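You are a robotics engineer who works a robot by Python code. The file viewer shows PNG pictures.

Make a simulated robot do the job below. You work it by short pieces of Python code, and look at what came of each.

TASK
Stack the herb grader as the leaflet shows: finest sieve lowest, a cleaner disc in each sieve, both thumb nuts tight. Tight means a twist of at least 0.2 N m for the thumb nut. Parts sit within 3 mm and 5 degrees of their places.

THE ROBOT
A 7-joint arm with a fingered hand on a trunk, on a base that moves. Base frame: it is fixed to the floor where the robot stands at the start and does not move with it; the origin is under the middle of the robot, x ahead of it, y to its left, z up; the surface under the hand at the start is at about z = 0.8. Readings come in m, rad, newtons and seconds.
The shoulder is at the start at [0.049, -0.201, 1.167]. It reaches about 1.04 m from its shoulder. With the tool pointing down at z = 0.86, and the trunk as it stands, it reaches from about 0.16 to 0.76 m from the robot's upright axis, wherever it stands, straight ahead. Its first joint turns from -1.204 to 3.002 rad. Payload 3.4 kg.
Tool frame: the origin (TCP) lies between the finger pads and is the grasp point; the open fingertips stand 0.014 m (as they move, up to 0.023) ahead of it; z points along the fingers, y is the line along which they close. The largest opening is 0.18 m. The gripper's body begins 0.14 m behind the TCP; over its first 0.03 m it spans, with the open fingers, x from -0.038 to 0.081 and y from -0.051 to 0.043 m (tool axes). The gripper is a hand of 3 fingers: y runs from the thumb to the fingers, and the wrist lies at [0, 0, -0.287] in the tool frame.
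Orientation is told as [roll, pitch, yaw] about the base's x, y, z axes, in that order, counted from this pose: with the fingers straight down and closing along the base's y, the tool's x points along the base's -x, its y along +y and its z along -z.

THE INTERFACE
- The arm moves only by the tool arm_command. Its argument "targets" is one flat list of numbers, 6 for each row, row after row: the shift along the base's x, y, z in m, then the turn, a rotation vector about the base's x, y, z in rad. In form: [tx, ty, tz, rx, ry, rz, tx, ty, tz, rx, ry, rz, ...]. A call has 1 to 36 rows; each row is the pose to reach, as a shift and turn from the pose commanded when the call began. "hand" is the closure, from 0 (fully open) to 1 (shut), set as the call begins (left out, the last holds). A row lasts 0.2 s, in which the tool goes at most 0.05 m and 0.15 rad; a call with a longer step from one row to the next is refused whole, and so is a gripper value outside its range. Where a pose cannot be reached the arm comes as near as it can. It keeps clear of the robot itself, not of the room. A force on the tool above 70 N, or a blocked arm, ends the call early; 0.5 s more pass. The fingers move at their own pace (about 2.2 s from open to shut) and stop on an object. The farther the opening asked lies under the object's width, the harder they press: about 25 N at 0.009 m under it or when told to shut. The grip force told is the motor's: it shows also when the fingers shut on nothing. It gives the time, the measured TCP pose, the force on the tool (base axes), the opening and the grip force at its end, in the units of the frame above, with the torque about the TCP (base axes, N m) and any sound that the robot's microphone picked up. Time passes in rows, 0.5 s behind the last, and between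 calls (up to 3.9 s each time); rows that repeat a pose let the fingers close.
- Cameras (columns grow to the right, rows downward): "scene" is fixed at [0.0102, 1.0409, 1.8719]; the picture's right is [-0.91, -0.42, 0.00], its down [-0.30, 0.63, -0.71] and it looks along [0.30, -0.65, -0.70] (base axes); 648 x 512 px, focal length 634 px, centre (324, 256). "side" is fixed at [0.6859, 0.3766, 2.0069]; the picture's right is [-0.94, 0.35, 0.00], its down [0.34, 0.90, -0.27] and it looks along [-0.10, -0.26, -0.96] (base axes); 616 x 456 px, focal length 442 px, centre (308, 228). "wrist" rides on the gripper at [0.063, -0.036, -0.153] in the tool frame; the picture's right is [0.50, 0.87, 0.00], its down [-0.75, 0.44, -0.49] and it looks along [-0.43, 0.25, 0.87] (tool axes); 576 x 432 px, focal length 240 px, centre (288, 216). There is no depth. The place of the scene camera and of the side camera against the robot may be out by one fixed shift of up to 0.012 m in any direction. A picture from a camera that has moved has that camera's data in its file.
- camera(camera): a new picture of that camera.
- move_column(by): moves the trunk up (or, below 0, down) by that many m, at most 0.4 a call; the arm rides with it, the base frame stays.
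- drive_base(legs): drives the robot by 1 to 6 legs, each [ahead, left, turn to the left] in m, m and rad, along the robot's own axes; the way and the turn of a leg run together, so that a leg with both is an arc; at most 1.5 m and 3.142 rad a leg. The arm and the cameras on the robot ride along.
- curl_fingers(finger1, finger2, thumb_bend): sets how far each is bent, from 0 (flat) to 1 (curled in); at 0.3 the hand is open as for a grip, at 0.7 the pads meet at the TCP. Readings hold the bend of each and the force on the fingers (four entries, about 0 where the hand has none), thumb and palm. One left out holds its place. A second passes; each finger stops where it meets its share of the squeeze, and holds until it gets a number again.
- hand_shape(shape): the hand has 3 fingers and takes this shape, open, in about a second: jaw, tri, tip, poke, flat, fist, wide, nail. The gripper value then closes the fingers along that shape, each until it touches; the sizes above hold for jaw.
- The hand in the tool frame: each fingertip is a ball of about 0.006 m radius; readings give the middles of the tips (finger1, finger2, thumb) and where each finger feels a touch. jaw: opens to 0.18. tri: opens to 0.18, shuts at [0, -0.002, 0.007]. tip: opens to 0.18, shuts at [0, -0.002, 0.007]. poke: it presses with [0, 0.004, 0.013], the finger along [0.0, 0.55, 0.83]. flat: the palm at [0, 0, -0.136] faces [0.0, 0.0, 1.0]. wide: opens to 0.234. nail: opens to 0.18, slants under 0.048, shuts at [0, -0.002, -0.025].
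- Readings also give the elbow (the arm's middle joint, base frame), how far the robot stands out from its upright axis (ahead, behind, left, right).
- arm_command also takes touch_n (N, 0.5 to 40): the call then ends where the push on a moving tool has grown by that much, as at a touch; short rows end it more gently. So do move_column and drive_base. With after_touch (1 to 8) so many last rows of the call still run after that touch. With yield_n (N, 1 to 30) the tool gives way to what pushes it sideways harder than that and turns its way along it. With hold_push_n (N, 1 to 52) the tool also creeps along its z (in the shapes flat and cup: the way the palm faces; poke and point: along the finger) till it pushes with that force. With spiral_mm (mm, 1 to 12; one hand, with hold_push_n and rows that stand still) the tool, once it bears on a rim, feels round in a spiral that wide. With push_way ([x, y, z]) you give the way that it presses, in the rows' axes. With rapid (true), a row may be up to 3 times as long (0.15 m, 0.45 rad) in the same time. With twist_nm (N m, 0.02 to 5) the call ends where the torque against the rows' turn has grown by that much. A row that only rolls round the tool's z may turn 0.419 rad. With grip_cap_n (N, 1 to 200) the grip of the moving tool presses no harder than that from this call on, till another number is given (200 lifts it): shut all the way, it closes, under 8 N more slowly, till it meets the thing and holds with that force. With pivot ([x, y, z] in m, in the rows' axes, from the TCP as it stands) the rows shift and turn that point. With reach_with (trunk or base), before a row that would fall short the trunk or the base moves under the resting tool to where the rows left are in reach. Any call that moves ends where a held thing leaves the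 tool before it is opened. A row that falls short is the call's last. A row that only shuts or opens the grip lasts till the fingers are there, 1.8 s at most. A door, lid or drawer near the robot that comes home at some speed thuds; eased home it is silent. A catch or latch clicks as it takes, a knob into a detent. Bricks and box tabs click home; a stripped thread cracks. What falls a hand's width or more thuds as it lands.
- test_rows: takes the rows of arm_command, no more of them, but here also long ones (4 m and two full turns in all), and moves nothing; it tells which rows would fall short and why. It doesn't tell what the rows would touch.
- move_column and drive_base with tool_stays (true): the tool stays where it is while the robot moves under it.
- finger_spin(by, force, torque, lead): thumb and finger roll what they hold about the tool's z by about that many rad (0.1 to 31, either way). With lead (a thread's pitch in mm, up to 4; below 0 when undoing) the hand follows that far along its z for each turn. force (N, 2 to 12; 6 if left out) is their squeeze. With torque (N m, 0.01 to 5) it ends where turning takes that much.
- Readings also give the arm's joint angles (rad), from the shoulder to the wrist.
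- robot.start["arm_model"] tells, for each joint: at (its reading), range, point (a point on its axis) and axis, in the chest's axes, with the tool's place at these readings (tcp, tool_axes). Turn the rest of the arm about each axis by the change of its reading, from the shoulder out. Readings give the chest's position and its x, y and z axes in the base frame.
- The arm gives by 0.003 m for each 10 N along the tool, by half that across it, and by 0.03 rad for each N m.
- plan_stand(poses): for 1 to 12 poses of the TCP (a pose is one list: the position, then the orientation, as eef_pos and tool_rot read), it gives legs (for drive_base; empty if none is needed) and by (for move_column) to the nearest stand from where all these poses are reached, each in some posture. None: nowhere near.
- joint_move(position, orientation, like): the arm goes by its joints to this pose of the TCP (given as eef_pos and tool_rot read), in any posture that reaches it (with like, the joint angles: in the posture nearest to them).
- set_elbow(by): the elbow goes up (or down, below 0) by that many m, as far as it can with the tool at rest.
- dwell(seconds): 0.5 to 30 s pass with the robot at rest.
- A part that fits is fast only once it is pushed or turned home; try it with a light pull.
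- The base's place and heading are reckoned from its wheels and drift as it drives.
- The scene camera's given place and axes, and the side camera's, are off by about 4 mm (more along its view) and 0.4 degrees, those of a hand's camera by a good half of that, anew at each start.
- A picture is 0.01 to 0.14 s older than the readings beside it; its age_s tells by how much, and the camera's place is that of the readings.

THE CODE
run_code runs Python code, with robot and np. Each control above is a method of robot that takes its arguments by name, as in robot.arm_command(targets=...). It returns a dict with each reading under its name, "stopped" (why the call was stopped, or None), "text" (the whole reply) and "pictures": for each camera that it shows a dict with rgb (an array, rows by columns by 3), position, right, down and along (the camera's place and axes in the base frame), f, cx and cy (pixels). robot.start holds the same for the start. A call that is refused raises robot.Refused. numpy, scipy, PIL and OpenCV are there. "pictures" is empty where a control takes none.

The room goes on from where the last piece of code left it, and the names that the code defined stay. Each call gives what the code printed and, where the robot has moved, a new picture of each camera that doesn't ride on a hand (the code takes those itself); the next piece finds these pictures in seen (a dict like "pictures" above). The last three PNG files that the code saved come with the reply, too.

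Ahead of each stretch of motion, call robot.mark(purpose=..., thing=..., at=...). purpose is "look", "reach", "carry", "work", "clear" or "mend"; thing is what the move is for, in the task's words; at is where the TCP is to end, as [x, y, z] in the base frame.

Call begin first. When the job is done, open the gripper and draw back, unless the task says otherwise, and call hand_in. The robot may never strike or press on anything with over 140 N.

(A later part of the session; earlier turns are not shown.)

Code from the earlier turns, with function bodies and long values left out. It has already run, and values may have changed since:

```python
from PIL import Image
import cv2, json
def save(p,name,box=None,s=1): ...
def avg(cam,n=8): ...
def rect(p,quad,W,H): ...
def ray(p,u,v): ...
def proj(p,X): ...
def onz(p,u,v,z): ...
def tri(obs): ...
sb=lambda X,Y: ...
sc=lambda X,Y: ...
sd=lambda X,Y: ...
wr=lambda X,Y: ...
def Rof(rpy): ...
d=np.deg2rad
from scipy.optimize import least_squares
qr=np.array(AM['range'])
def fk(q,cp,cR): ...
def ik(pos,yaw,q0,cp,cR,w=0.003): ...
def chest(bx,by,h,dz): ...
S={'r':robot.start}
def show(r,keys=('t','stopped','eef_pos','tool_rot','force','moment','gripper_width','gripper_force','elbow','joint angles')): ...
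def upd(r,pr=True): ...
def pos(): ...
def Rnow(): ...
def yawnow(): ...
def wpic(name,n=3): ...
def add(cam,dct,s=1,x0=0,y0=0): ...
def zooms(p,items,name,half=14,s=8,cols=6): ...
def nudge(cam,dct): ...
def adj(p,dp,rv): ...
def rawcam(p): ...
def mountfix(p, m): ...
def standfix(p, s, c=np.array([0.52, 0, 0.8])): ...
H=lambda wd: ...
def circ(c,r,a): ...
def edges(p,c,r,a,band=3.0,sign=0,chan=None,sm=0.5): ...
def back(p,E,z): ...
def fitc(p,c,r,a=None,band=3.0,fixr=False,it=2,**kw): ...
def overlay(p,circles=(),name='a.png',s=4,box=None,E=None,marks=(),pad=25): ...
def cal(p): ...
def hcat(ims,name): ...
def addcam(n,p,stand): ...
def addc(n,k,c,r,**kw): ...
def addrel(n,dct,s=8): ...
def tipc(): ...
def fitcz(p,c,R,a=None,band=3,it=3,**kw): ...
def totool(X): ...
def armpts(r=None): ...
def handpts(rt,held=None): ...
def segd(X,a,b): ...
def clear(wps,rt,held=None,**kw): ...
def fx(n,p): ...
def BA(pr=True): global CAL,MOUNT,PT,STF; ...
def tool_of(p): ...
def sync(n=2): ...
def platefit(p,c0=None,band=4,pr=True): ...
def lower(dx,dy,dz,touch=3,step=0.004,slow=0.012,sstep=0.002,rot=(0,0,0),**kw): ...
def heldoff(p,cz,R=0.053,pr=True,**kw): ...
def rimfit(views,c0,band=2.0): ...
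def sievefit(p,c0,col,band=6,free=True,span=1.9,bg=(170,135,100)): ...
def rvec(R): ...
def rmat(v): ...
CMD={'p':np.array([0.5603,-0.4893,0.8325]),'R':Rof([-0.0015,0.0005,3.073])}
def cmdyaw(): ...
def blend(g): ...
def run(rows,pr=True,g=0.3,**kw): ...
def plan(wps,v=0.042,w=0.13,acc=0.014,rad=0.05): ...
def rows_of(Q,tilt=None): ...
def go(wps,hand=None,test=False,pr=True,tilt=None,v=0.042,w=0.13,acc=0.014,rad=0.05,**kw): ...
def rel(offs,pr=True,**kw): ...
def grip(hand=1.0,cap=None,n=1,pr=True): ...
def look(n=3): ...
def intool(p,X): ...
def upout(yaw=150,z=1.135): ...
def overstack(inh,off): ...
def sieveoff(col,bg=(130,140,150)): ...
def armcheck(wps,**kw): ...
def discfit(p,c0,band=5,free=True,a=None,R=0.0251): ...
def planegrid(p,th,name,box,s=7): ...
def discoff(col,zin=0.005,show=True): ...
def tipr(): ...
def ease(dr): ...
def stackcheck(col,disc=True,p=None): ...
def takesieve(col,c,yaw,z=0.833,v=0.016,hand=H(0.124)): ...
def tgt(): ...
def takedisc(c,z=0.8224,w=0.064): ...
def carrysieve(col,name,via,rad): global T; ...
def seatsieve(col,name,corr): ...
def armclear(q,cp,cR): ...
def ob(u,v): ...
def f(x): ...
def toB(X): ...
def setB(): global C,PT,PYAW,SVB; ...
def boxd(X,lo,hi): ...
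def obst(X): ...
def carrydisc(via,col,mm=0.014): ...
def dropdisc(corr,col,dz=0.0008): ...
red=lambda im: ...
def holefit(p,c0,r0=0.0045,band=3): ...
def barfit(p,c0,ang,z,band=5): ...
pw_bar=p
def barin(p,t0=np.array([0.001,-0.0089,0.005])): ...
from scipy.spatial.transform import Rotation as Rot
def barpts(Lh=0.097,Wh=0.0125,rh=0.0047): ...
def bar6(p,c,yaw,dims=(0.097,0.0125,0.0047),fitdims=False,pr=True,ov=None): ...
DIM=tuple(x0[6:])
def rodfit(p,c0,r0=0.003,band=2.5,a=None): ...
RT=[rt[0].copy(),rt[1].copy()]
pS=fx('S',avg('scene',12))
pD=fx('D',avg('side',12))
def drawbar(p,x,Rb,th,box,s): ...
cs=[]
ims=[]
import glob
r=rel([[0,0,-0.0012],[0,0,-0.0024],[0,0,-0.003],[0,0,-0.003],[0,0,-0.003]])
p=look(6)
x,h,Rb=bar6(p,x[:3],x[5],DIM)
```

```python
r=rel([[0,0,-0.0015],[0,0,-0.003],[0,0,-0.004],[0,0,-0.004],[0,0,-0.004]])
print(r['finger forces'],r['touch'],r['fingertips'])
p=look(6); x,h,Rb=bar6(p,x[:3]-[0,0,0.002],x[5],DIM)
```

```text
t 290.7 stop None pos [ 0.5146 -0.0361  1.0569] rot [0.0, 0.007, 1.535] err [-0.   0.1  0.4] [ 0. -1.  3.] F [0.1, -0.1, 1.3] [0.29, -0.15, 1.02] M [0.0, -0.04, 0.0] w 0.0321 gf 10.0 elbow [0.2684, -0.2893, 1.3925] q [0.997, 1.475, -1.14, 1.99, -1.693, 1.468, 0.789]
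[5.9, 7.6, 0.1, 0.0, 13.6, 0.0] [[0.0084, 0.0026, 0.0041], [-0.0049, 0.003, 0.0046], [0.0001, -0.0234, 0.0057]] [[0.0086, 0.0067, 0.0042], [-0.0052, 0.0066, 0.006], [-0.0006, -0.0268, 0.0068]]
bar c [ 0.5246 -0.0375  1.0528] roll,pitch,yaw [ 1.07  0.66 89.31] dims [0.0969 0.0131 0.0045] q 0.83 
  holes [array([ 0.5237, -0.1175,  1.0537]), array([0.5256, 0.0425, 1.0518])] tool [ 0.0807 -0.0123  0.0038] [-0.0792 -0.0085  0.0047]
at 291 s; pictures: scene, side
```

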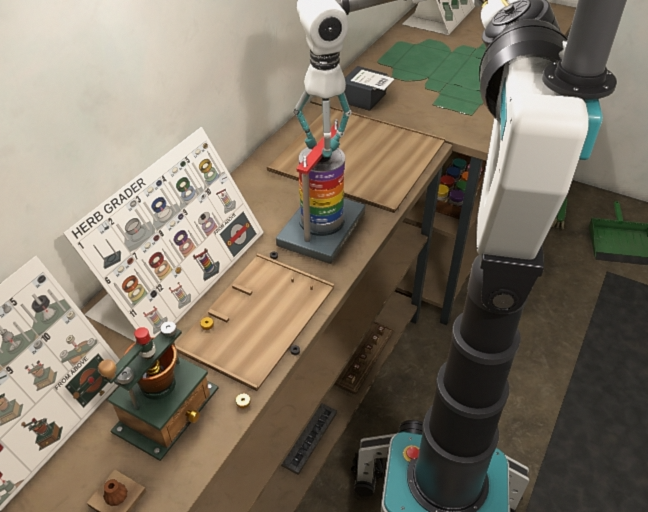

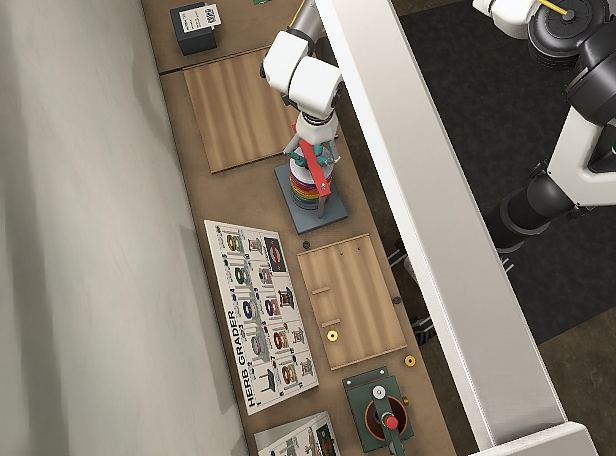

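```python
robot.mark(purpose='clear',thing='red bar',at=[0.5146,-0.0361,1.11])
r=rel([[0,0,0],[0,0,0.001],[0,0,0.003],[0,0,0.006]],hand=H(0.05))
print(r['finger forces'],r.get('touch'),r['fingertips'])
p=look(6); x,h,Rb=bar6(p,x[:3],x[5],DIM); BARX=x.copy()
print(robot.start['arm_model'])
```

```text
t 292.8 stop None pos [ 0.5142 -0.0359  1.0626] rot [0.004, 0.007, 1.534] err [-0.4  0.3 -0. ] [0. 3. 1.] F [-0.5, 0.2, 0.4]  M [-0.01, 0.01, -0.01] w 0.049 gf 0.1 elbow [0.268, -0.2906, 1.3944] q [1.002, 1.478, -1.134, 1.995, -1.686, 1.478, 0.789]
[0.0, 0.0, 0.0, 0.0, 0.0, 0.0] None [[0.027, 0.0162, 0.0067], [-0.0269, 0.0167, 0.0072], [0.0001, -0.0313, 0.0085]]
bar c [ 0.5251 -0.0378  1.0518] roll,pitch,yaw [ 0.56  0.79 89.34] dims [0.0969 0.0131 0.0045] q 0.84 
  holes [array([ 0.5242, -0.1178,  1.0529]), array([0.526 , 0.0422, 1.0507])] tool [ 0.0805 -0.0134  0.0082] [-0.0794 -0.0096  0.0095]
{'at': [1.80031, 0.70023, -1.19136, 1.69227, -1.41023, 2.01498, 2.6166], 'range': [[-1.15192, 2.96706], [-0.40143, 2.56563], [-2.56563, 2.56563], [0.03491, 2.51327], [-2.86234, 2.86234], [-2.00713, 2.00713], [-3.00197, 3.00197]], 'point': [[0.0072, -0.1214, -0.0013], [0.0071, -0.1964, -0.001], [0.0928, -0.2707, 0.0203], [0.3086, -0.4213, 0.0861], [0.3797, -0.3499, 0.1478], [0.4192, -0.127, 0.2552], [0.4257, -0.1275, 0.2006]], 'axis': [[-0.0004, -1.0, 0.0039], [0.2382, -0.0039, -0.9712], [0.7424, -0.644, 0.1847], [-0.4533, -0.2798, 0.8463], [0.3998, 0.7848, 0.4736], [-0.8589, 0.5012, -0.1055], [0.1173, -0.0081, -0.9931]], 'slides': [False, False, False, False, False, False, False], 'tcp': [0.4529, -0.1294, -0.03], 'tool_axes': [[-0.9931, 0.0, -0.1173], [0.001, 1.0, -0.008], [0.1173, -0.0081, -0.9931]]}
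at 293 s; pictures: scene, side
```

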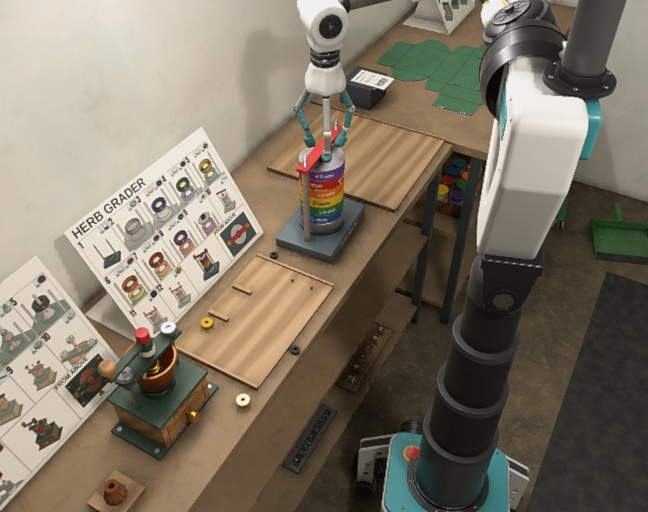

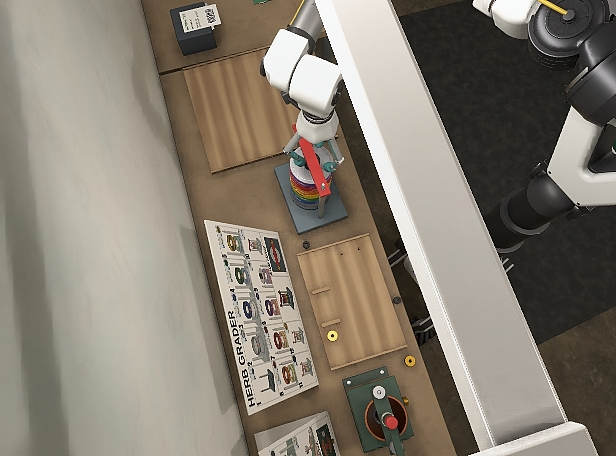

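```python
pS=fx('S',avg('scene',6)); pD=fx('D',avg('side',6))
r=S['r']; cp,cR=np.array(r['chest position']),np.array(r['chest axes']).T; q=np.array(r['joint angles'])
tp_,tR_,J,A=fk(q,cp,cR); print(tp_,pos()); print(J); print(A)
def boxl(c,ax,hs):
    K=np.array([[i,j,k] for i in(-1,1) for j in(-1,1) for k in(-1,1)])
    V=c+(K*hs)@ax; return [(V[a],V[b]) for a in range(8) for b in range(a) if np.abs(K[a]-K[b]).sum()==2]
def draw(p,lines,box,s):
    im=np.array(Image.fromarray(p['rgb']).crop(box).resize(((box[2]-box[0])*s,(box[3]-box[1])*s),Image.BICUBIC))
    for Ls,col in lines:
        for a,b in Ls:
            u=np.round((proj(p,np.array([a,b]))-box[:2])*s).astype(int); cv2.line(im,tuple(u[0].tolist()),tuple(u[1].tolist()),col,1)
    return im
def wristlines(J,A):
    ax=np.array([A[5],np.cross(A[6],A[5]),A[6]]); ax1=np.array([A[5],np.cross(A[4],A[5]),A[4]])
    return [(boxl(J[5]+0.008*A[5]+0.012*A[6],ax,np.array([0.04,0.04,0.052])),(255,0,255)),(boxl(J[5]-0.068*A[5]-0.01*A[4],ax1,np.array([0.038,0.04,0.05])),(0,200,0)),([(J[4],J[5]-0.0665*A[5]),(J[5]-0.1*A[5],J[5]+0.06*A[5]),(J[5],J[5]+0.287*A[6])],(255,0,0))]
save(draw(pS,wristlines(J,A),(265,0,400,130),7),'a.png'); save(draw(pD,wristlines(J,A),(240,0,360,160),6),'b.png')
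```

```text
[ 0.5046 -0.0354  1.0653] [ 0.5142 -0.0359  1.0626]
[[ 0.098   0.1279  1.4143]
 [ 0.1158  0.0551  1.4139]
 [ 0.1519 -0.0543  1.4074]
 [ 0.2664 -0.2995  1.3885]
 [ 0.3708 -0.2459  1.375 ]
 [ 0.5013 -0.0331  1.3525]
 [ 0.502  -0.0336  1.2975]]
[[ 0.2379 -0.9712 -0.0063]
 [-0.5199 -0.1219 -0.8454]
 [ 0.3129 -0.9481 -0.0557]
 [ 0.1347 -0.0137  0.9907]
 [ 0.7281  0.6796 -0.0897]
 [-0.6832  0.7301 -0.013 ]
 [ 0.0112 -0.0075 -0.9999]]
at 293 s; pictures: a.png, b.png
```

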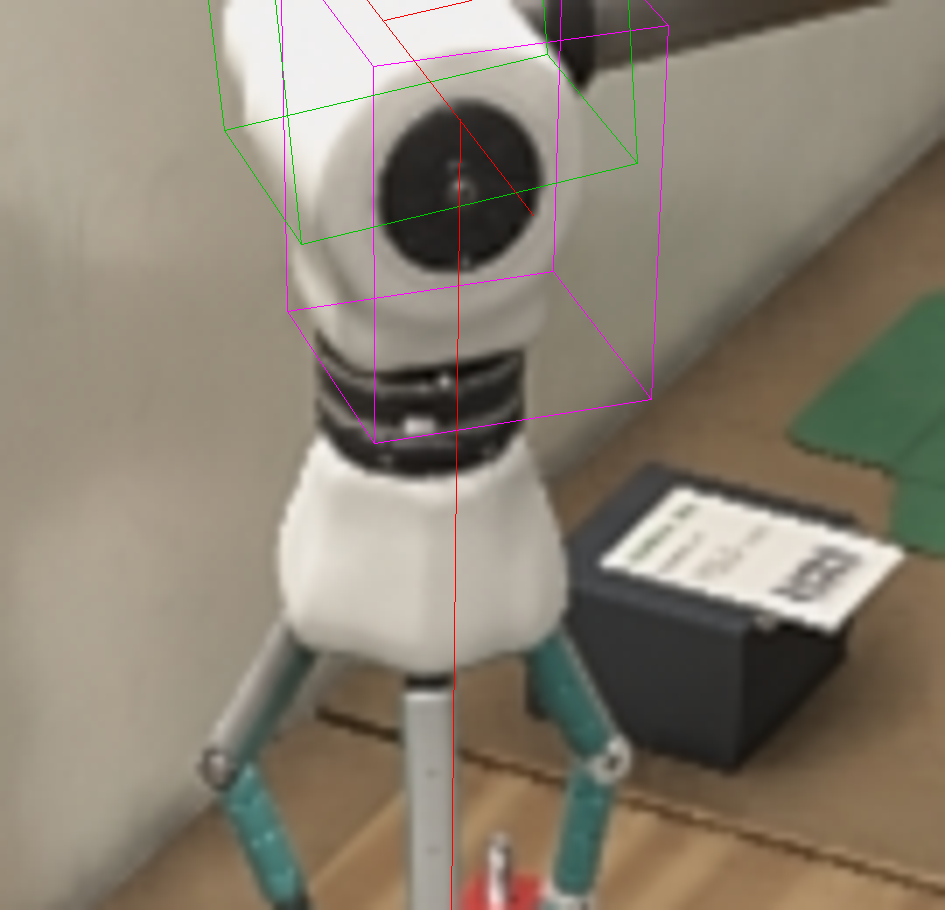

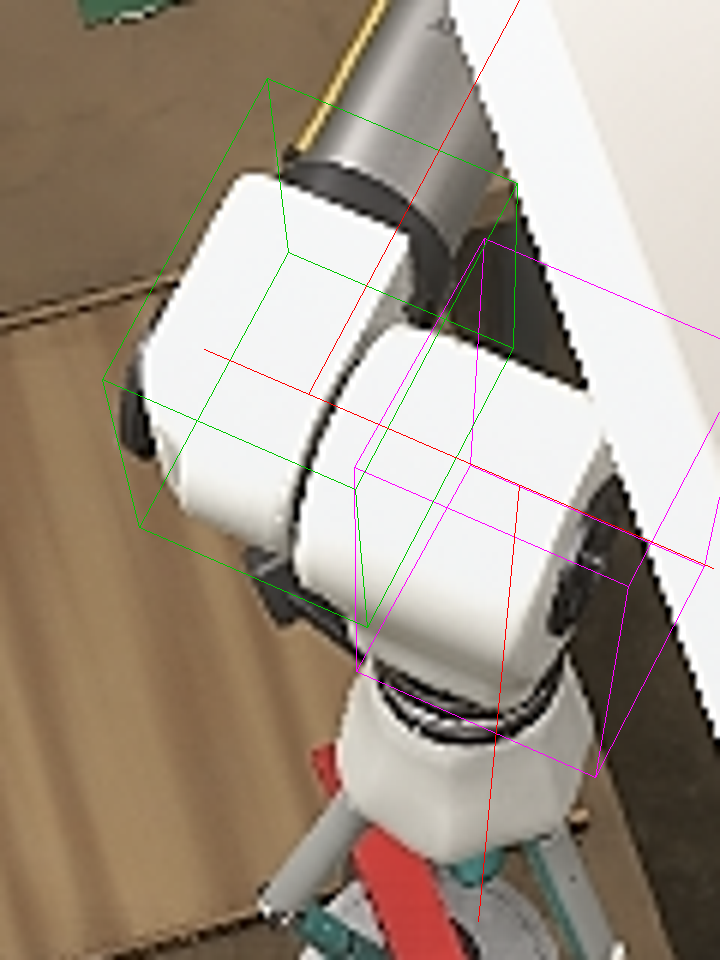

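```python
def ortho(p,c,z,half=0.05,n=700,grid=0.01):
    g=np.linspace(-half,half,n); Y,X=np.meshgrid(c[1]-g,c[0]-g)  # up = +x, left = +y
    U=proj(p,np.c_[X.ravel(),Y.ravel(),np.full(n*n,z)]).reshape(n,n,2).astype(np.float32)-0.5
    im=cv2.remap(p['rgb'],U[...,0],U[...,1],cv2.INTER_CUBIC)
    T=lambda x_,y_:(int(round((c[1]+half-y_)/(2*half)*(n-1))),int(round((c[0]+half-x_)/(2*half)*(n-1))))
    for x_ in np.arange(np.ceil((c[0]-half)/grid)*grid,c[0]+half,grid):
        cv2.putText(im,f'{x_:.2f}',(2,T(x_,0)[1]+4),0,0.4,(0,0,255),1)
        for y_ in np.arange(np.ceil((c[1]-half)/grid)*grid,c[1]+half,grid): cv2.drawMarker(im,T(x_,y_),(0,0,255),cv2.MARKER_CROSS,5,1)
    for y_ in np.arange(np.ceil((c[1]-half)/grid)*grid,c[1]+half,grid): cv2.putText(im,f'{y_:.2f}',(T(0,y_)[0]-14,12),0,0.4,(0,0,255),1)
    return im
hcat([ortho(pw_bar,PT['w2'],0.7996),ortho(pw_bar,PT['w2'],0.8076)],'a.png')
for k in ['W0','W1','W2','W3','W4','W5','W6','W7','W8','p8','W9','W10','pA','pB','pbar','pPur','pD5','p_obs']:
    q_=globals()[k]; print(k,np.round(q_['position'],3),np.round(proj(q_,np.array([PT['w1'],PT['w2']]))).tolist())
hcat([ortho(pD,PT['w1'],0.7996,0.07),ortho(pS,PT['w1'],0.7996,0.07)],'b.png')
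```

```text
W0 [ 0.438 -0.174  1.238] [[364.0, 226.0], [507.0, 211.0]]
W1 [ 0.436 -0.175  1.386] [[348.0, 196.0], [461.0, 184.0]]
W2 [ 0.505 -0.001  1.388] [[294.0, 144.0], [411.0, 159.0]]
W3 [ 0.8   -0.366  1.036] [[113.0, 362.0], [106.0, 430.0]]
W4 [ 0.799 -0.364  0.984] [[91.0, 399.0], [88.0, 464.0]]
W5 [ 0.799 -0.364  0.984] [[91.0, 398.0], [89.0, 464.0]]
W6 [ 0.599 -0.034  1.221] [[200.0, 86.0], [93.0, 192.0]]
W7 [ 0.599 -0.032  1.024] [[127.0, 95.0], [-20.0, 263.0]]
W8 [ 0.6   -0.036  1.009] [[112.0, 98.0], [-37.0, 272.0]]
p8 [ 0.601 -0.034  1.009] [[114.0, 98.0], [-35.0, 272.0]]
W9 [ 0.6   -0.036  1.009] [[112.0, 98.0], [-37.0, 273.0]]
W10 [ 0.6   -0.036  1.009] [[112.0, 98.0], [-38.0, 273.0]]
pA [0.538 0.197 1.242] [[350.0, 30.0], [227.0, 167.0]]
pB [0.549 0.393 1.241] [[489.0, 17.0], [333.0, 160.0]]
pbar [0.539 0.284 1.028] [[265.0, -468.0], [406.0, 165.0]]
pPur [ 0.598 -0.037  1.169] [[186.0, 86.0], [69.0, 203.0]]
pD5 [0.601 0.358 1.02 ] [[730.0, -189.0], [398.0, 235.0]]
p_obs [ 0.531 -0.102  1.258] [[214.0, 169.0], [252.0, 277.0]]
at 293 s; pictures: a.png, b.png
```

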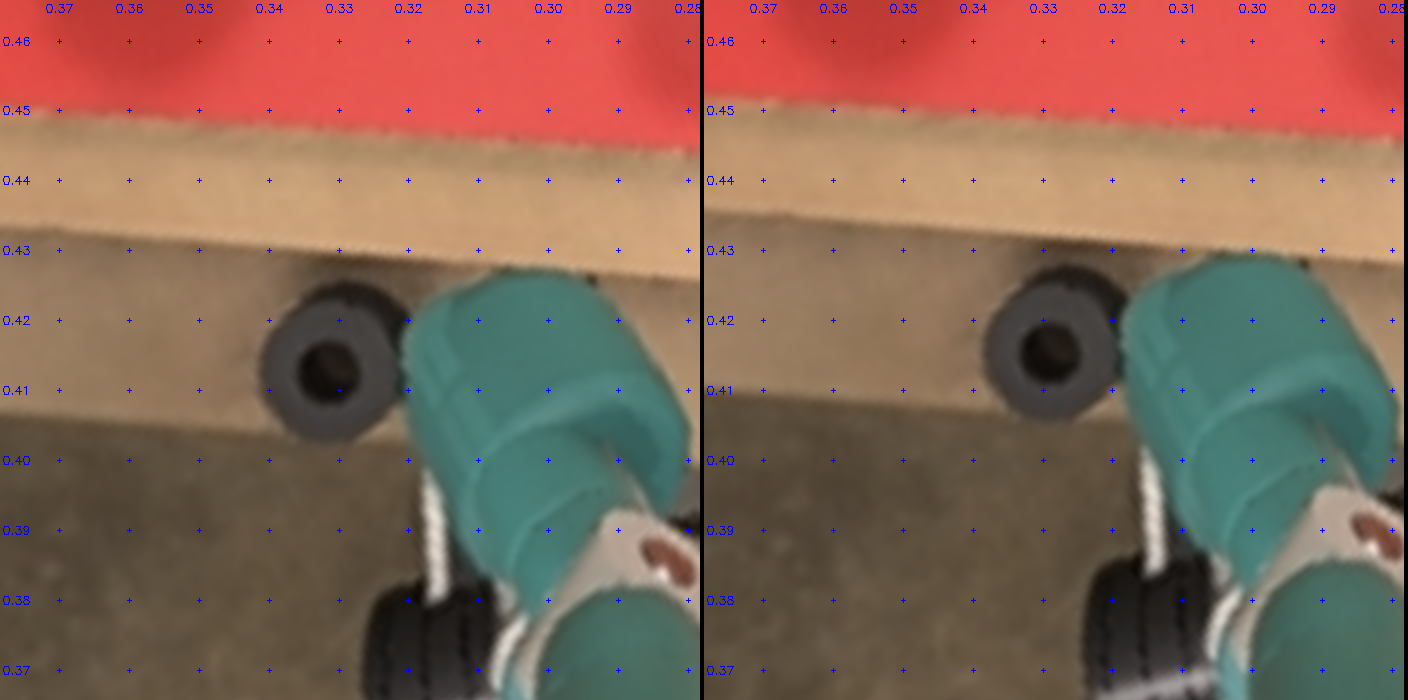

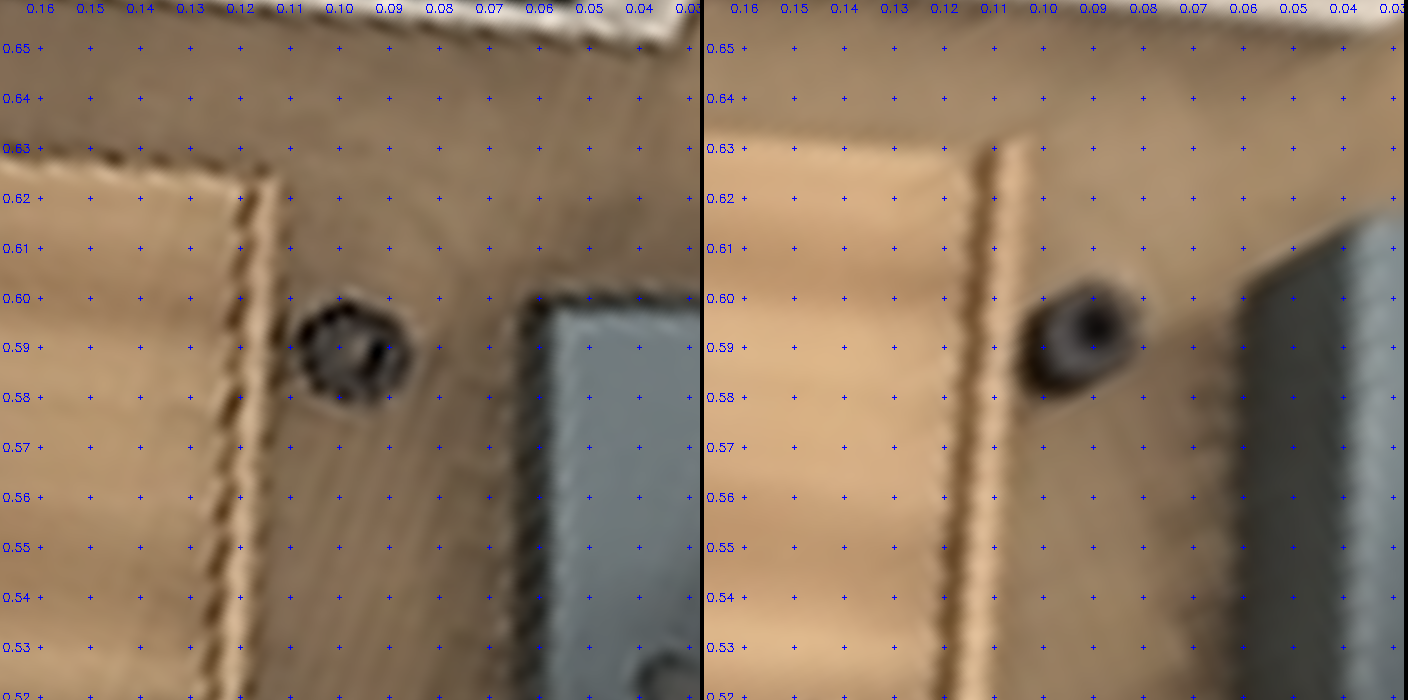

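```python
_ob2=obst
def obst(X):
    o=_ob2(X)
    for k,t in zip(('rod1top','rod2top'),RT):
        o[k]=np.minimum(segd(X,[t[0],t[1],0.8],[t[0],t[1],1.035])-0.007,segd(X,[t[0],t[1],1.03],[t[0],t[1],1.072])-0.004)
    o['stack']=np.hypot(np.maximum(0,np.hypot(X[:,0]-0.525,X[:,1]+0.038)-0.053),np.maximum(0,X[:,2]-1.025))
    o['bar']=boxd(X,[0.511,-0.135,1.043],[0.540,0.059,1.053])
    return o
def armpts(J,A):
    P=[]
    for X in np.linspace(J[1],J[3],12): P.append([*X,0.055])
    e=J[5]-0.0665*A[5]
    for X in np.linspace(J[3],J[4],5): P.append([*X,0.055])
    for X in np.linspace(J[4],e-0.06*A[4],10): P.append([*X,0.038])
    for a in np.linspace(-0.085,-0.04,4):
        for b in(-0.04,-0.02,0): P.append([*(J[5]+a*A[5]+b*A[4]),0.044])
    for a in np.linspace(-0.03,0.012,3):
        for b in(0,0.02): P.append([*(J[5]+a*A[5]+b*A[6]),0.044])
    return np.array(P)
def armclear(q,cp,cR,sh=np.zeros(3)):
    _,_,J,A=fk(q,cp,cR); P=armpts(J+sh,A); o=obst(P[:,:3])
    return {k:round(float((v-P[:,3]).min()),3) for k,v in o.items() if (v-P[:,3]).min()<0.07},J
def armcheck(wps,**kw):
    Q=plan(wps,**kw); r=S['r']; cp,cR=np.array(r['chest position']),np.array(r['chest axes']).T; q=np.array(r['joint angles']); best={}
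    for Pq in Q:
        q,e=ik(Pq[:3],Pq[3],q,cp,cR); o,J=armclear(q,cp,cR)
        for k,v in o.items():
            if v<best.get(k,(9,))[0]: best[k]=(v,np.round(Pq[:3],2).tolist())
    print('arm',best,'last q',np.round(q,2),'elbow',J[3],round(e,4)); return q
Tw=np.array([0.600,0.0955,0.8138])
wps=upout(88,1.12)+[[0.60,0.10,1.12,d(180)],[Tw[0],Tw[1],0.95,d(257)],[*Tw,d(257)]]
q1=armcheck(wps,rad=0.03)
r=S['r']; cp,cR=np.array(r['chest position']),np.array(r['chest axes']).T
# swivel family
def ikq2(P,yaw,q0,q2):
    Rg=Rof([0,0,yaw])
    def f(q):
        p_,R,_,_=fk(q,cp,cR); return np.r_[p_-P,0.3*Rot.from_matrix(R@Rg.T).as_rotvec(),0.3*(q[1]-q2)]
    s=least_squares(f,np.clip(q0,qr[:,0]+.03,qr[:,1]-.03),bounds=(qr[:,0]+.02,qr[:,1]-.02)); return s.x,np.linalg.norm(s.fun)
q=q1.copy()
for q2 in np.arange(0.2,1.5,0.1):
    q,e=ikq2(Tw,d(257),q,q2); o,J=armclear(q,cp,cR); print(round(q2,1),np.round(q,2),round(e,4),J[3],o)
```

```text
arm {'rod2top': (0.038, [0.6, 0.1, 0.81]), 'bar': (0.03, [0.6, 0.1, 0.81]), 'stack': (0.063, [0.6, 0.1, 0.81]), 'rod1top': (0.068, [0.6, 0.1, 0.81])} last q [ 0.89  0.86 -1.37  1.36 -1.94  1.18 -2.15] elbow [ 0.3924 -0.1562  1.2468] 0.0
0.2 [ 0.23  0.28  0.09  1.5  -2.84  1.75 -2.78] 0.0286 [ 0.2546 -0.0203  1.0616] {'rod2top': -0.006, 'stack': 0.01, 'bar': -0.013}
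0.3 [ 0.25  0.31  0.03  1.49 -2.84  1.75 -2.72] 0.0038 [ 0.2622 -0.0286  1.0666] {'rod2top': -0.01, 'stack': 0.013, 'bar': -0.009}
0.4 [ 0.27  0.4  -0.09  1.47 -2.73  1.71 -2.63] 0.0 [ 0.2734 -0.0556  1.0793] {'rod2top': -0.002, 'stack': 0.016, 'bar': -0.007}
0.5 [ 0.31  0.5  -0.23  1.45 -2.6   1.66 -2.53] 0.0 [ 0.2881 -0.0838  1.0975] {'rod1top': 0.063, 'rod2top': 0.008, 'stack': 0.024, 'bar': -0.001}
0.6 [ 0.37  0.6  -0.4   1.42 -2.47  1.59 -2.44] 0.0 [ 0.3057 -0.1095  1.1208] {'rod1top': 0.051, 'rod2top': 0.015, 'stack': 0.035, 'bar': 0.008}
0.7 [ 0.46  0.7  -0.61  1.4  -2.33  1.49 -2.34] 0.0 [ 0.3274 -0.132   1.1506] {'rod1top': 0.042, 'rod2top': 0.021, 'stack': 0.044, 'bar': 0.019}
0.8 [ 0.63  0.8  -0.93  1.38 -2.15  1.36 -2.24] 0.0 [ 0.3565 -0.1503  1.1926] {'rod1top': 0.045, 'rod2top': 0.029, 'stack': 0.054, 'bar': 0.031}
0.9 [ 0.98  0.88 -1.51  1.38 -1.88  1.11 -2.12] 0.0067 [ 0.4005 -0.1597  1.2659] {'rod2top': 0.036, 'stack': 0.062, 'bar': 0.025}
1.0 [ 0.98  0.94 -1.52  1.43 -1.88  1.07 -2.12] 0.0276 [ 0.3909 -0.1759  1.2723] {'rod2top': 0.019, 'stack': 0.05, 'bar': 0.012}
1.1 [ 0.97  0.99 -1.52  1.48 -1.88  1.04 -2.11] 0.0487 [ 0.3809 -0.191   1.279 ] {'rod1top': 0.068, 'rod2top': 0.003, 'stack': 0.041, 'bar': 0.004}
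1.2 [ 0.96  1.03 -1.52  1.53 -1.88  1.   -2.11] 0.0699 [ 0.3705 -0.2053  1.286 ] {'rod1top': 0.065, 'rod2top': -0.009, 'stack': 0.036, 'bar': 0.003}
1.3 [ 0.95  1.08 -1.52  1.58 -1.87  0.96 -2.12] 0.0913 [ 0.3598 -0.2188  1.2934] {'rod1top': 0.061, 'rod2top': -0.013, 'stack': 0.035, 'bar': 0.006}
1.4 [ 0.94  1.13 -1.52  1.62 -1.87  0.93 -2.12] 0.1127 [ 0.3486 -0.2315  1.3011] {'rod1top': 0.053, 'rod2top': -0.009, 'stack': 0.038, 'bar': 0.011}
at 293 s; pictures: none, as the robot has not moved
```

```python
yw=d(257); a_=np.array([np.cos(d(-13)),np.sin(d(-13))])
Tw=np.r_[PT['w1'][:2]+0.013*a_,0.8138]
wps=upout(100,1.115)+[[0.60,0.10,1.115,d(228)],[Tw[0],Tw[1],1.02,yw],[Tw[0],Tw[1],0.86,yw]]
rad=[0.025,0.04,0.04]
m=clear(wps,0.032,rad=rad,w=0.145); armcheck(wps,rad=rad,w=0.145); ok=go(wps,test=True,rad=rad,w=0.145)
Q=plan(wps,rad=rad,w=0.145); Q[:,3]=np.rad2deg(Q[:,3]); print(np.round(Q,3))
```

```text
28 rows {'rod1top': (0.04, [0.51, -0.04, 1.08]), 'rod2top': (0.025, [0.57, 0.05, 1.12]), 'leaflet': (0.041, [0.6, 0.1, 0.86]), 'stack': (0.022, [0.51, -0.04, 1.06]), 'bar': (-0.0, [0.51, -0.04, 1.06])}
arm {'rod2top': (0.058, [0.6, 0.1, 0.86]), 'bar': (0.058, [0.6, 0.1, 0.86])} last q [ 0.92  0.91 -1.32  1.45 -1.93  1.27 -2.13] elbow [ 0.3912 -0.1692  1.2625] 0.0
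28 every row is in reach
[[  0.514  -0.036   1.071  89.732]
 [  0.515  -0.036   1.09   94.274]
 [  0.517  -0.032   1.106 101.489]
 [  0.521  -0.025   1.113 109.506]
 [  0.526  -0.017   1.115 117.522]
 [  0.532  -0.009   1.115 125.539]
 [  0.537  -0.      1.115 133.555]
 [  0.542   0.008   1.115 141.572]
 [  0.548   0.017   1.115 149.588]
 [  0.553   0.025   1.115 157.605]
 [  0.558   0.034   1.115 165.621]
 [  0.564   0.042   1.115 173.638]
 [  0.569   0.051   1.115 181.654]
 [  0.574   0.059   1.115 189.671]
 [  0.58    0.068   1.115 197.687]
 [  0.585   0.076   1.114 205.704]
 [  0.59    0.083   1.111 213.72 ]
 [  0.594   0.09    1.106 221.737]
 [  0.598   0.095   1.097 229.753]
 [  0.601   0.098   1.082 237.77 ]
 [  0.601   0.097   1.057 245.786]
 [  0.602   0.096   1.022 253.606]
 [  0.602   0.095   0.982 256.983]
 [  0.602   0.095   0.941 257.   ]
 [  0.602   0.095   0.906 257.   ]
 [  0.602   0.095   0.88  257.   ]
 [  0.602   0.095   0.865 257.   ]
 [  0.602   0.095   0.86  257.   ]]
at 293 s; pictures: scene, side
```

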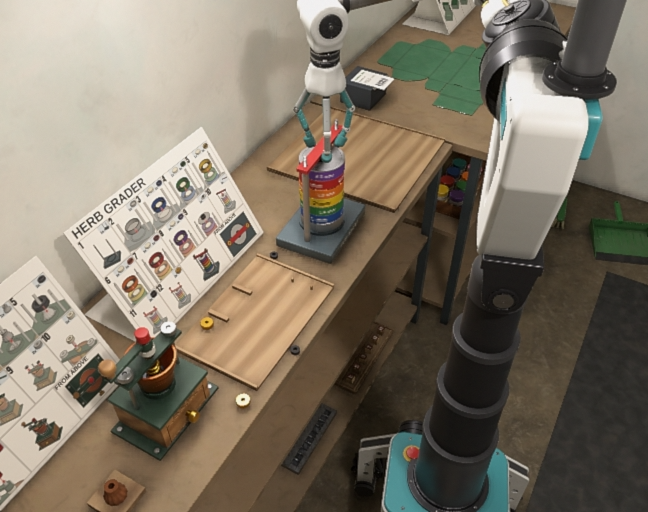

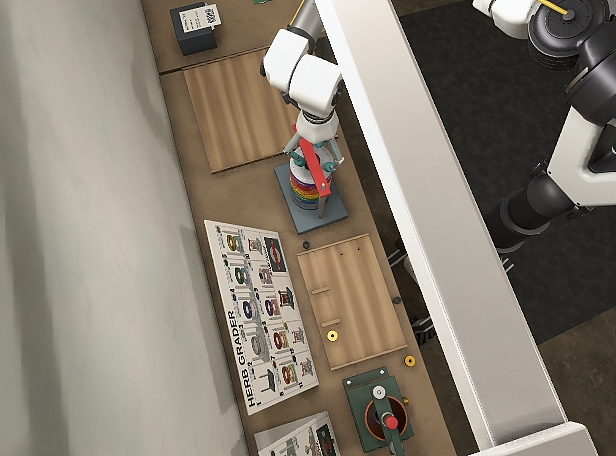

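```python
robot.mark(purpose='reach',thing='washer',at=[float(Tw[0]),float(Tw[1]),0.814])
r=go(wps,rad=rad,w=0.145)
p=look(6); pw1=p
c,r_,E,q=fitc(p,np.r_[PT['w1'][:2],0.8076],0.010,band=4); print('washer',c,r_,q)
armcheck([[Tw[0],Tw[1],0.812,yw]])
hcat([ortho(p,PT['w1'],0.8076),ortho(p,PT['w1'],0.816)],'a.png'); save(p,'b.png',s=2)
```

```text
t 298.8 stop None pos [0.6006 0.0946 0.8576] rot [-0.003, -0.002, -1.801] err [-1.7 -0.5 -2.4] [-1.  3. -3.] F [0.0, 0.1, 0.6]  M [-0.02, 0.03, 0.02] w 0.0489 gf 0.0 elbow [0.3867, -0.1643, 1.2665] q [0.913, 0.929, -1.309, 1.497, -1.95, 1.272, -2.094]
washer [0.5898 0.0983 0.8076] 0.010713891610128708 0.65
arm {'rod2top': (0.038, [0.6, 0.1, 0.81]), 'bar': (0.031, [0.6, 0.1, 0.81]), 'rod1top': (0.064, [0.6, 0.1, 0.81]), 'stack': (0.062, [0.6, 0.1, 0.81])} last q [ 0.87  0.86 -1.32  1.35 -1.96  1.19 -2.16] elbow [ 0.3904 -0.155   1.2416] 0.0
at 299 s; pictures: scene, side, a.png, b.png
```

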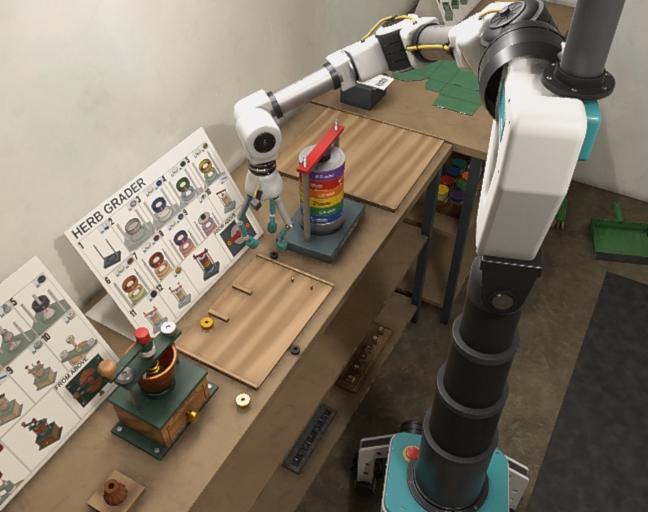

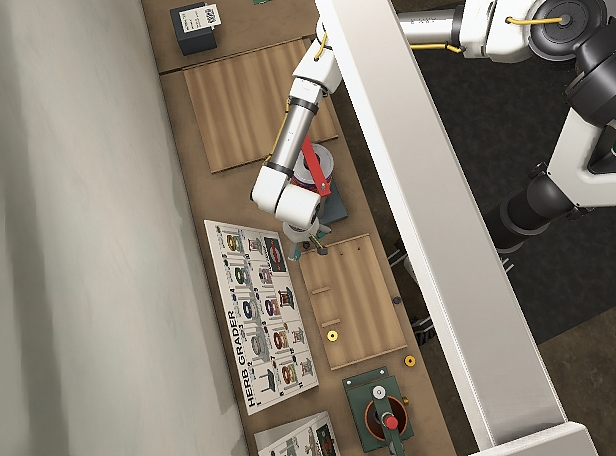

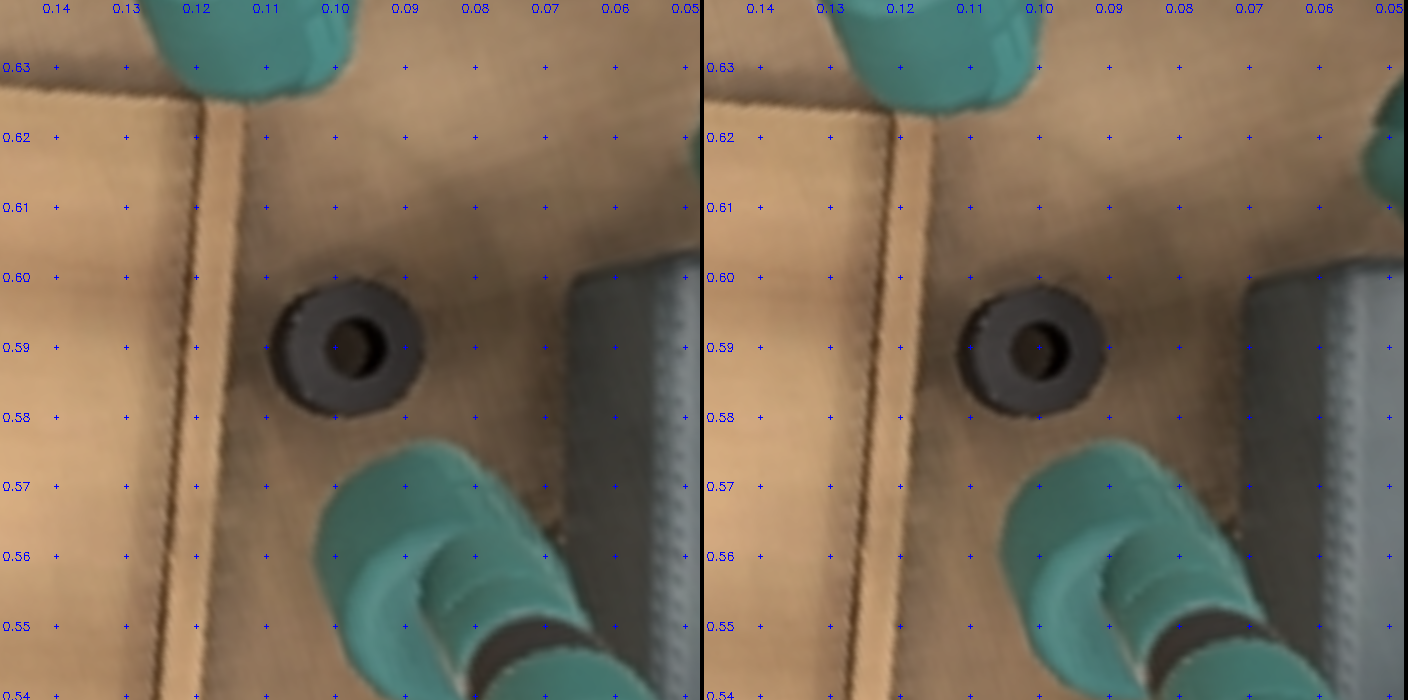

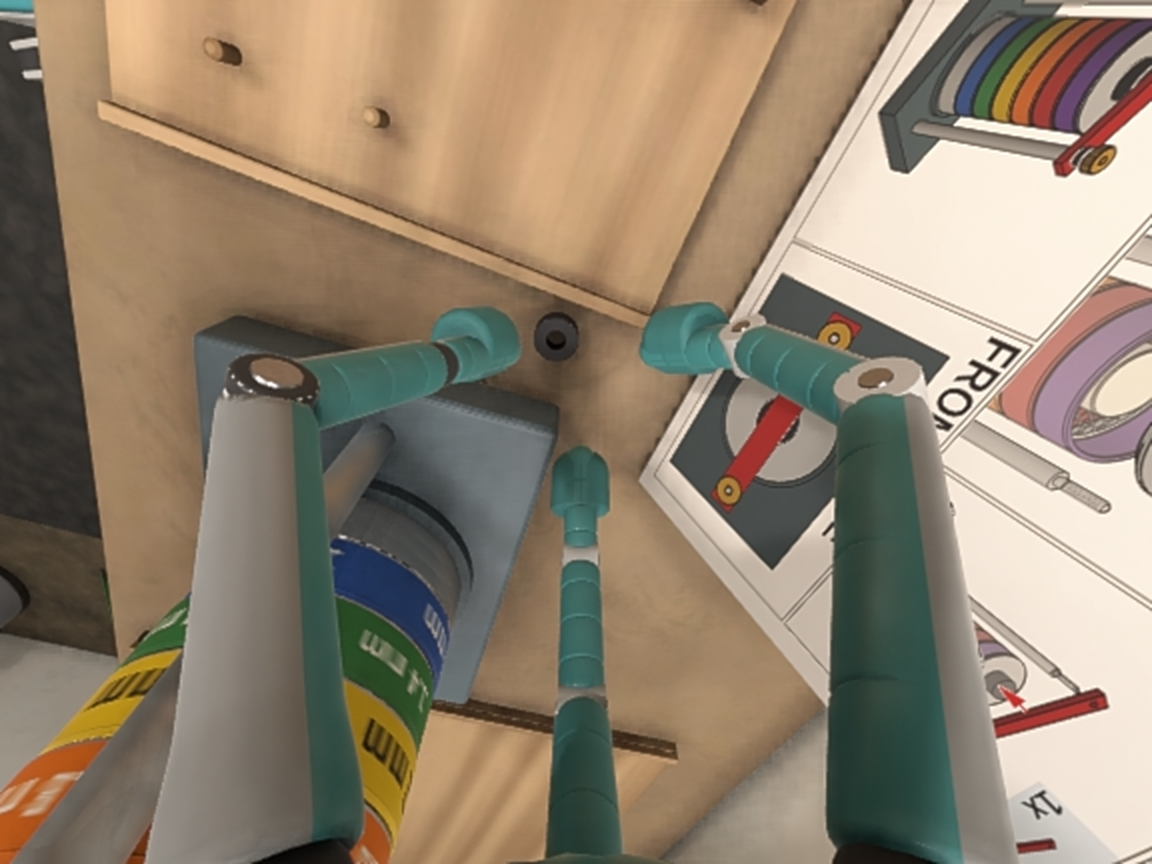

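```python
def washfit(p,c0,band=2.5,z=None):
    c,r_,E,q=fitc(p,c0,0.0045,band=band,sign=-1,it=3); return c,r_,q
c,r_,q=washfit(p,np.array([0.590,0.0972,0.8076])); print(c,r_,q); W1=c.copy()
r=upd(robot.curl_fingers(finger1=0.688,finger2=0.688,thumb_bend=0.575),False); print(r['text'])
p=look(6); c,r_,q=washfit(p,W1); print(c,r_,q,intool(p,c)); save(p,'b.png',box=(180,100,400,290),s=4)
```

```text
[0.5899 0.0972 0.8076] 0.0043969393599536345 1.0
t: 300.0
eef_pos: [0.6007, 0.0946, 0.8578]
tool_rot: [-0.002, 0.0, -1.802]
force: [-0.4, 0.1, 0.0]
mean force: [-0.02, -0.2, -0.05]
moment: [-0.04, 0.0, 0.0]
gripper_width: 0.0277
gripper_force: 0.1
shape: fingers
bend: [0.67, 0.68, 0.58]
finger forces: [0.0, 0.0, 0.0, 0.1, 0.1, 0.0]
fingertips: [[0.0114, 0.0062, 0.0085], [-0.0102, 0.0062, 0.0083], [0.0, -0.0352, 0.0081]]
joint angles: [0.913, 0.93, -1.309, 1.499, -1.95, 1.272, -2.093]
elbow: [0.3867, -0.1643, 1.2665]
trunk travel left (down, up): [-0.523, 0.019]
robot x, y, heading: [0.0546, 0.2591, 0.242]
stands out: [0.586, 0.275, 0.263, 0.58]
chest position: [0.0635, 0.2452, 1.4173]
chest axes: [[0.9711, 0.2384, -0.0066], [-0.2383, 0.9711, 0.0093], [0.0086, -0.0075, 0.9999]]
[0.5898 0.0972 0.8076] 0.004416194722875094 1.0 [-0.0013 -0.0112  0.0493]
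at 300 s; pictures: scene, side, b.png
```

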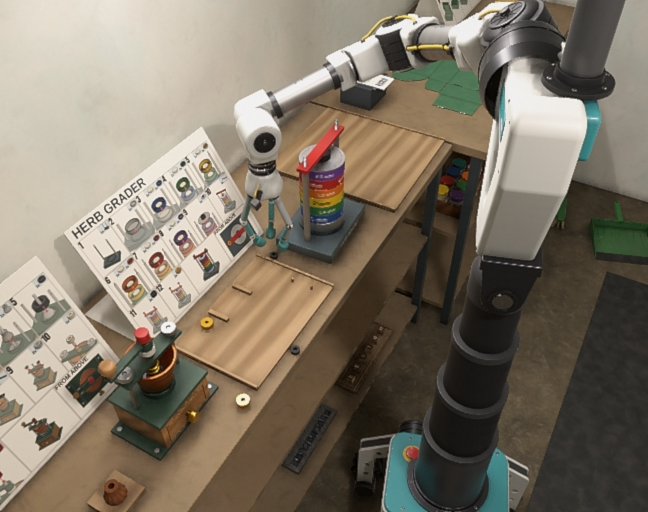

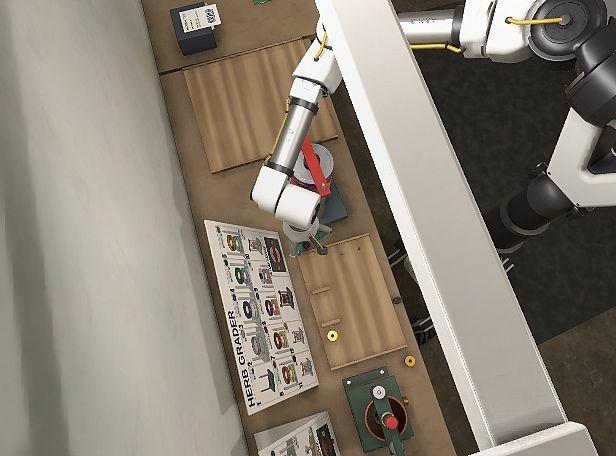

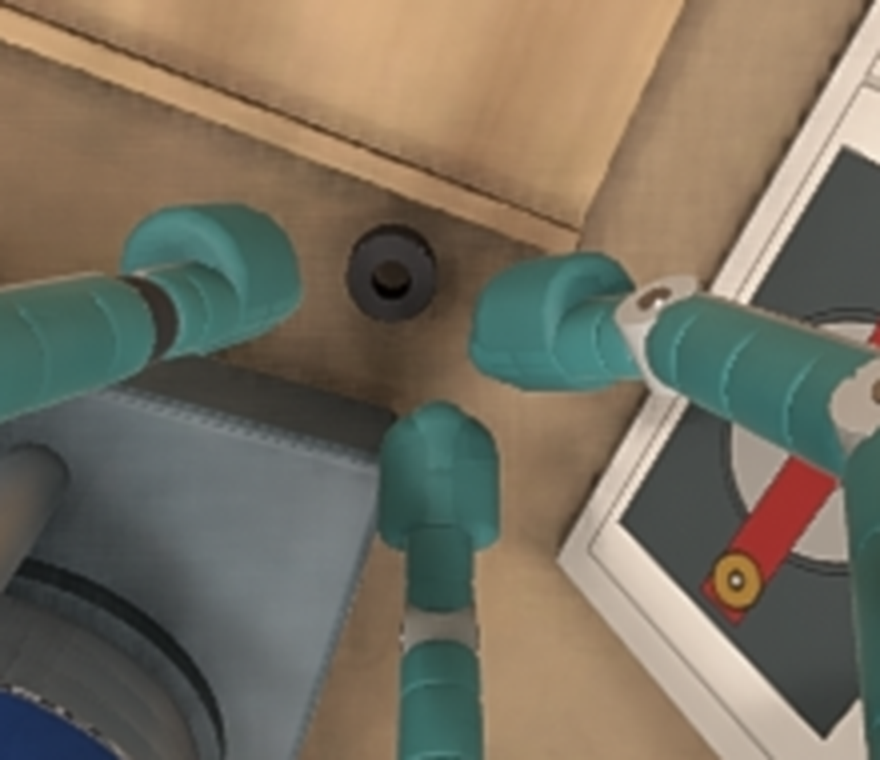

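```python
blend(0.4)
T=W1[:2]+0.012*np.array([np.cos(d(-15)),np.sin(d(-15))])
rot=rvec(Rof([0,0,d(255)])@CMD['R'].T)
r=lower(T[0]-CMD['p'][0],T[1]-CMD['p'][1],CMD['p'][2]-0.811,touch=2.0,step=0.004,slow=0.012,sstep=0.002,rot=rot)
print(r['finger forces'],r.get('touch'),r['fingertips'],r['bend'])
p=look(6); c,r_,q=washfit(p,W1); print(c,r_,q,intool(p,c)); save(p,'b.png',box=(180,100,400,290),s=4)
```

```text
t 303.6 stop stopped in row 15: the force on the tool changed by as much  pos [0.603  0.0927 0.8147] rot [-0.003, 0.001, -1.831] err [ 1.5 -1.4  0. ] [2. 3. 2.] F [-0.8, 0.2, -0.6]  M [0.0, 0.02, -0.01] w 0.0262 gf 0.0 elbow [0.3879, -0.1558, 1.2498] q [0.864, 0.885, -1.321, 1.403, -1.969, 1.199, -2.103]
[0.0, 0.0, 0.1, 0.0, 0.0, 0.1] None [[0.009, 0.0054, 0.0069], [-0.0114, 0.0063, 0.0073], [0.0, -0.0352, 0.0081]] [0.68, 0.67, 0.58]
[0.5904 0.0945 0.8076] 0.004503992233484043 1.0 [-0.0007 -0.0126  0.008 ]
at 304 s; pictures: scene, side, b.png
```

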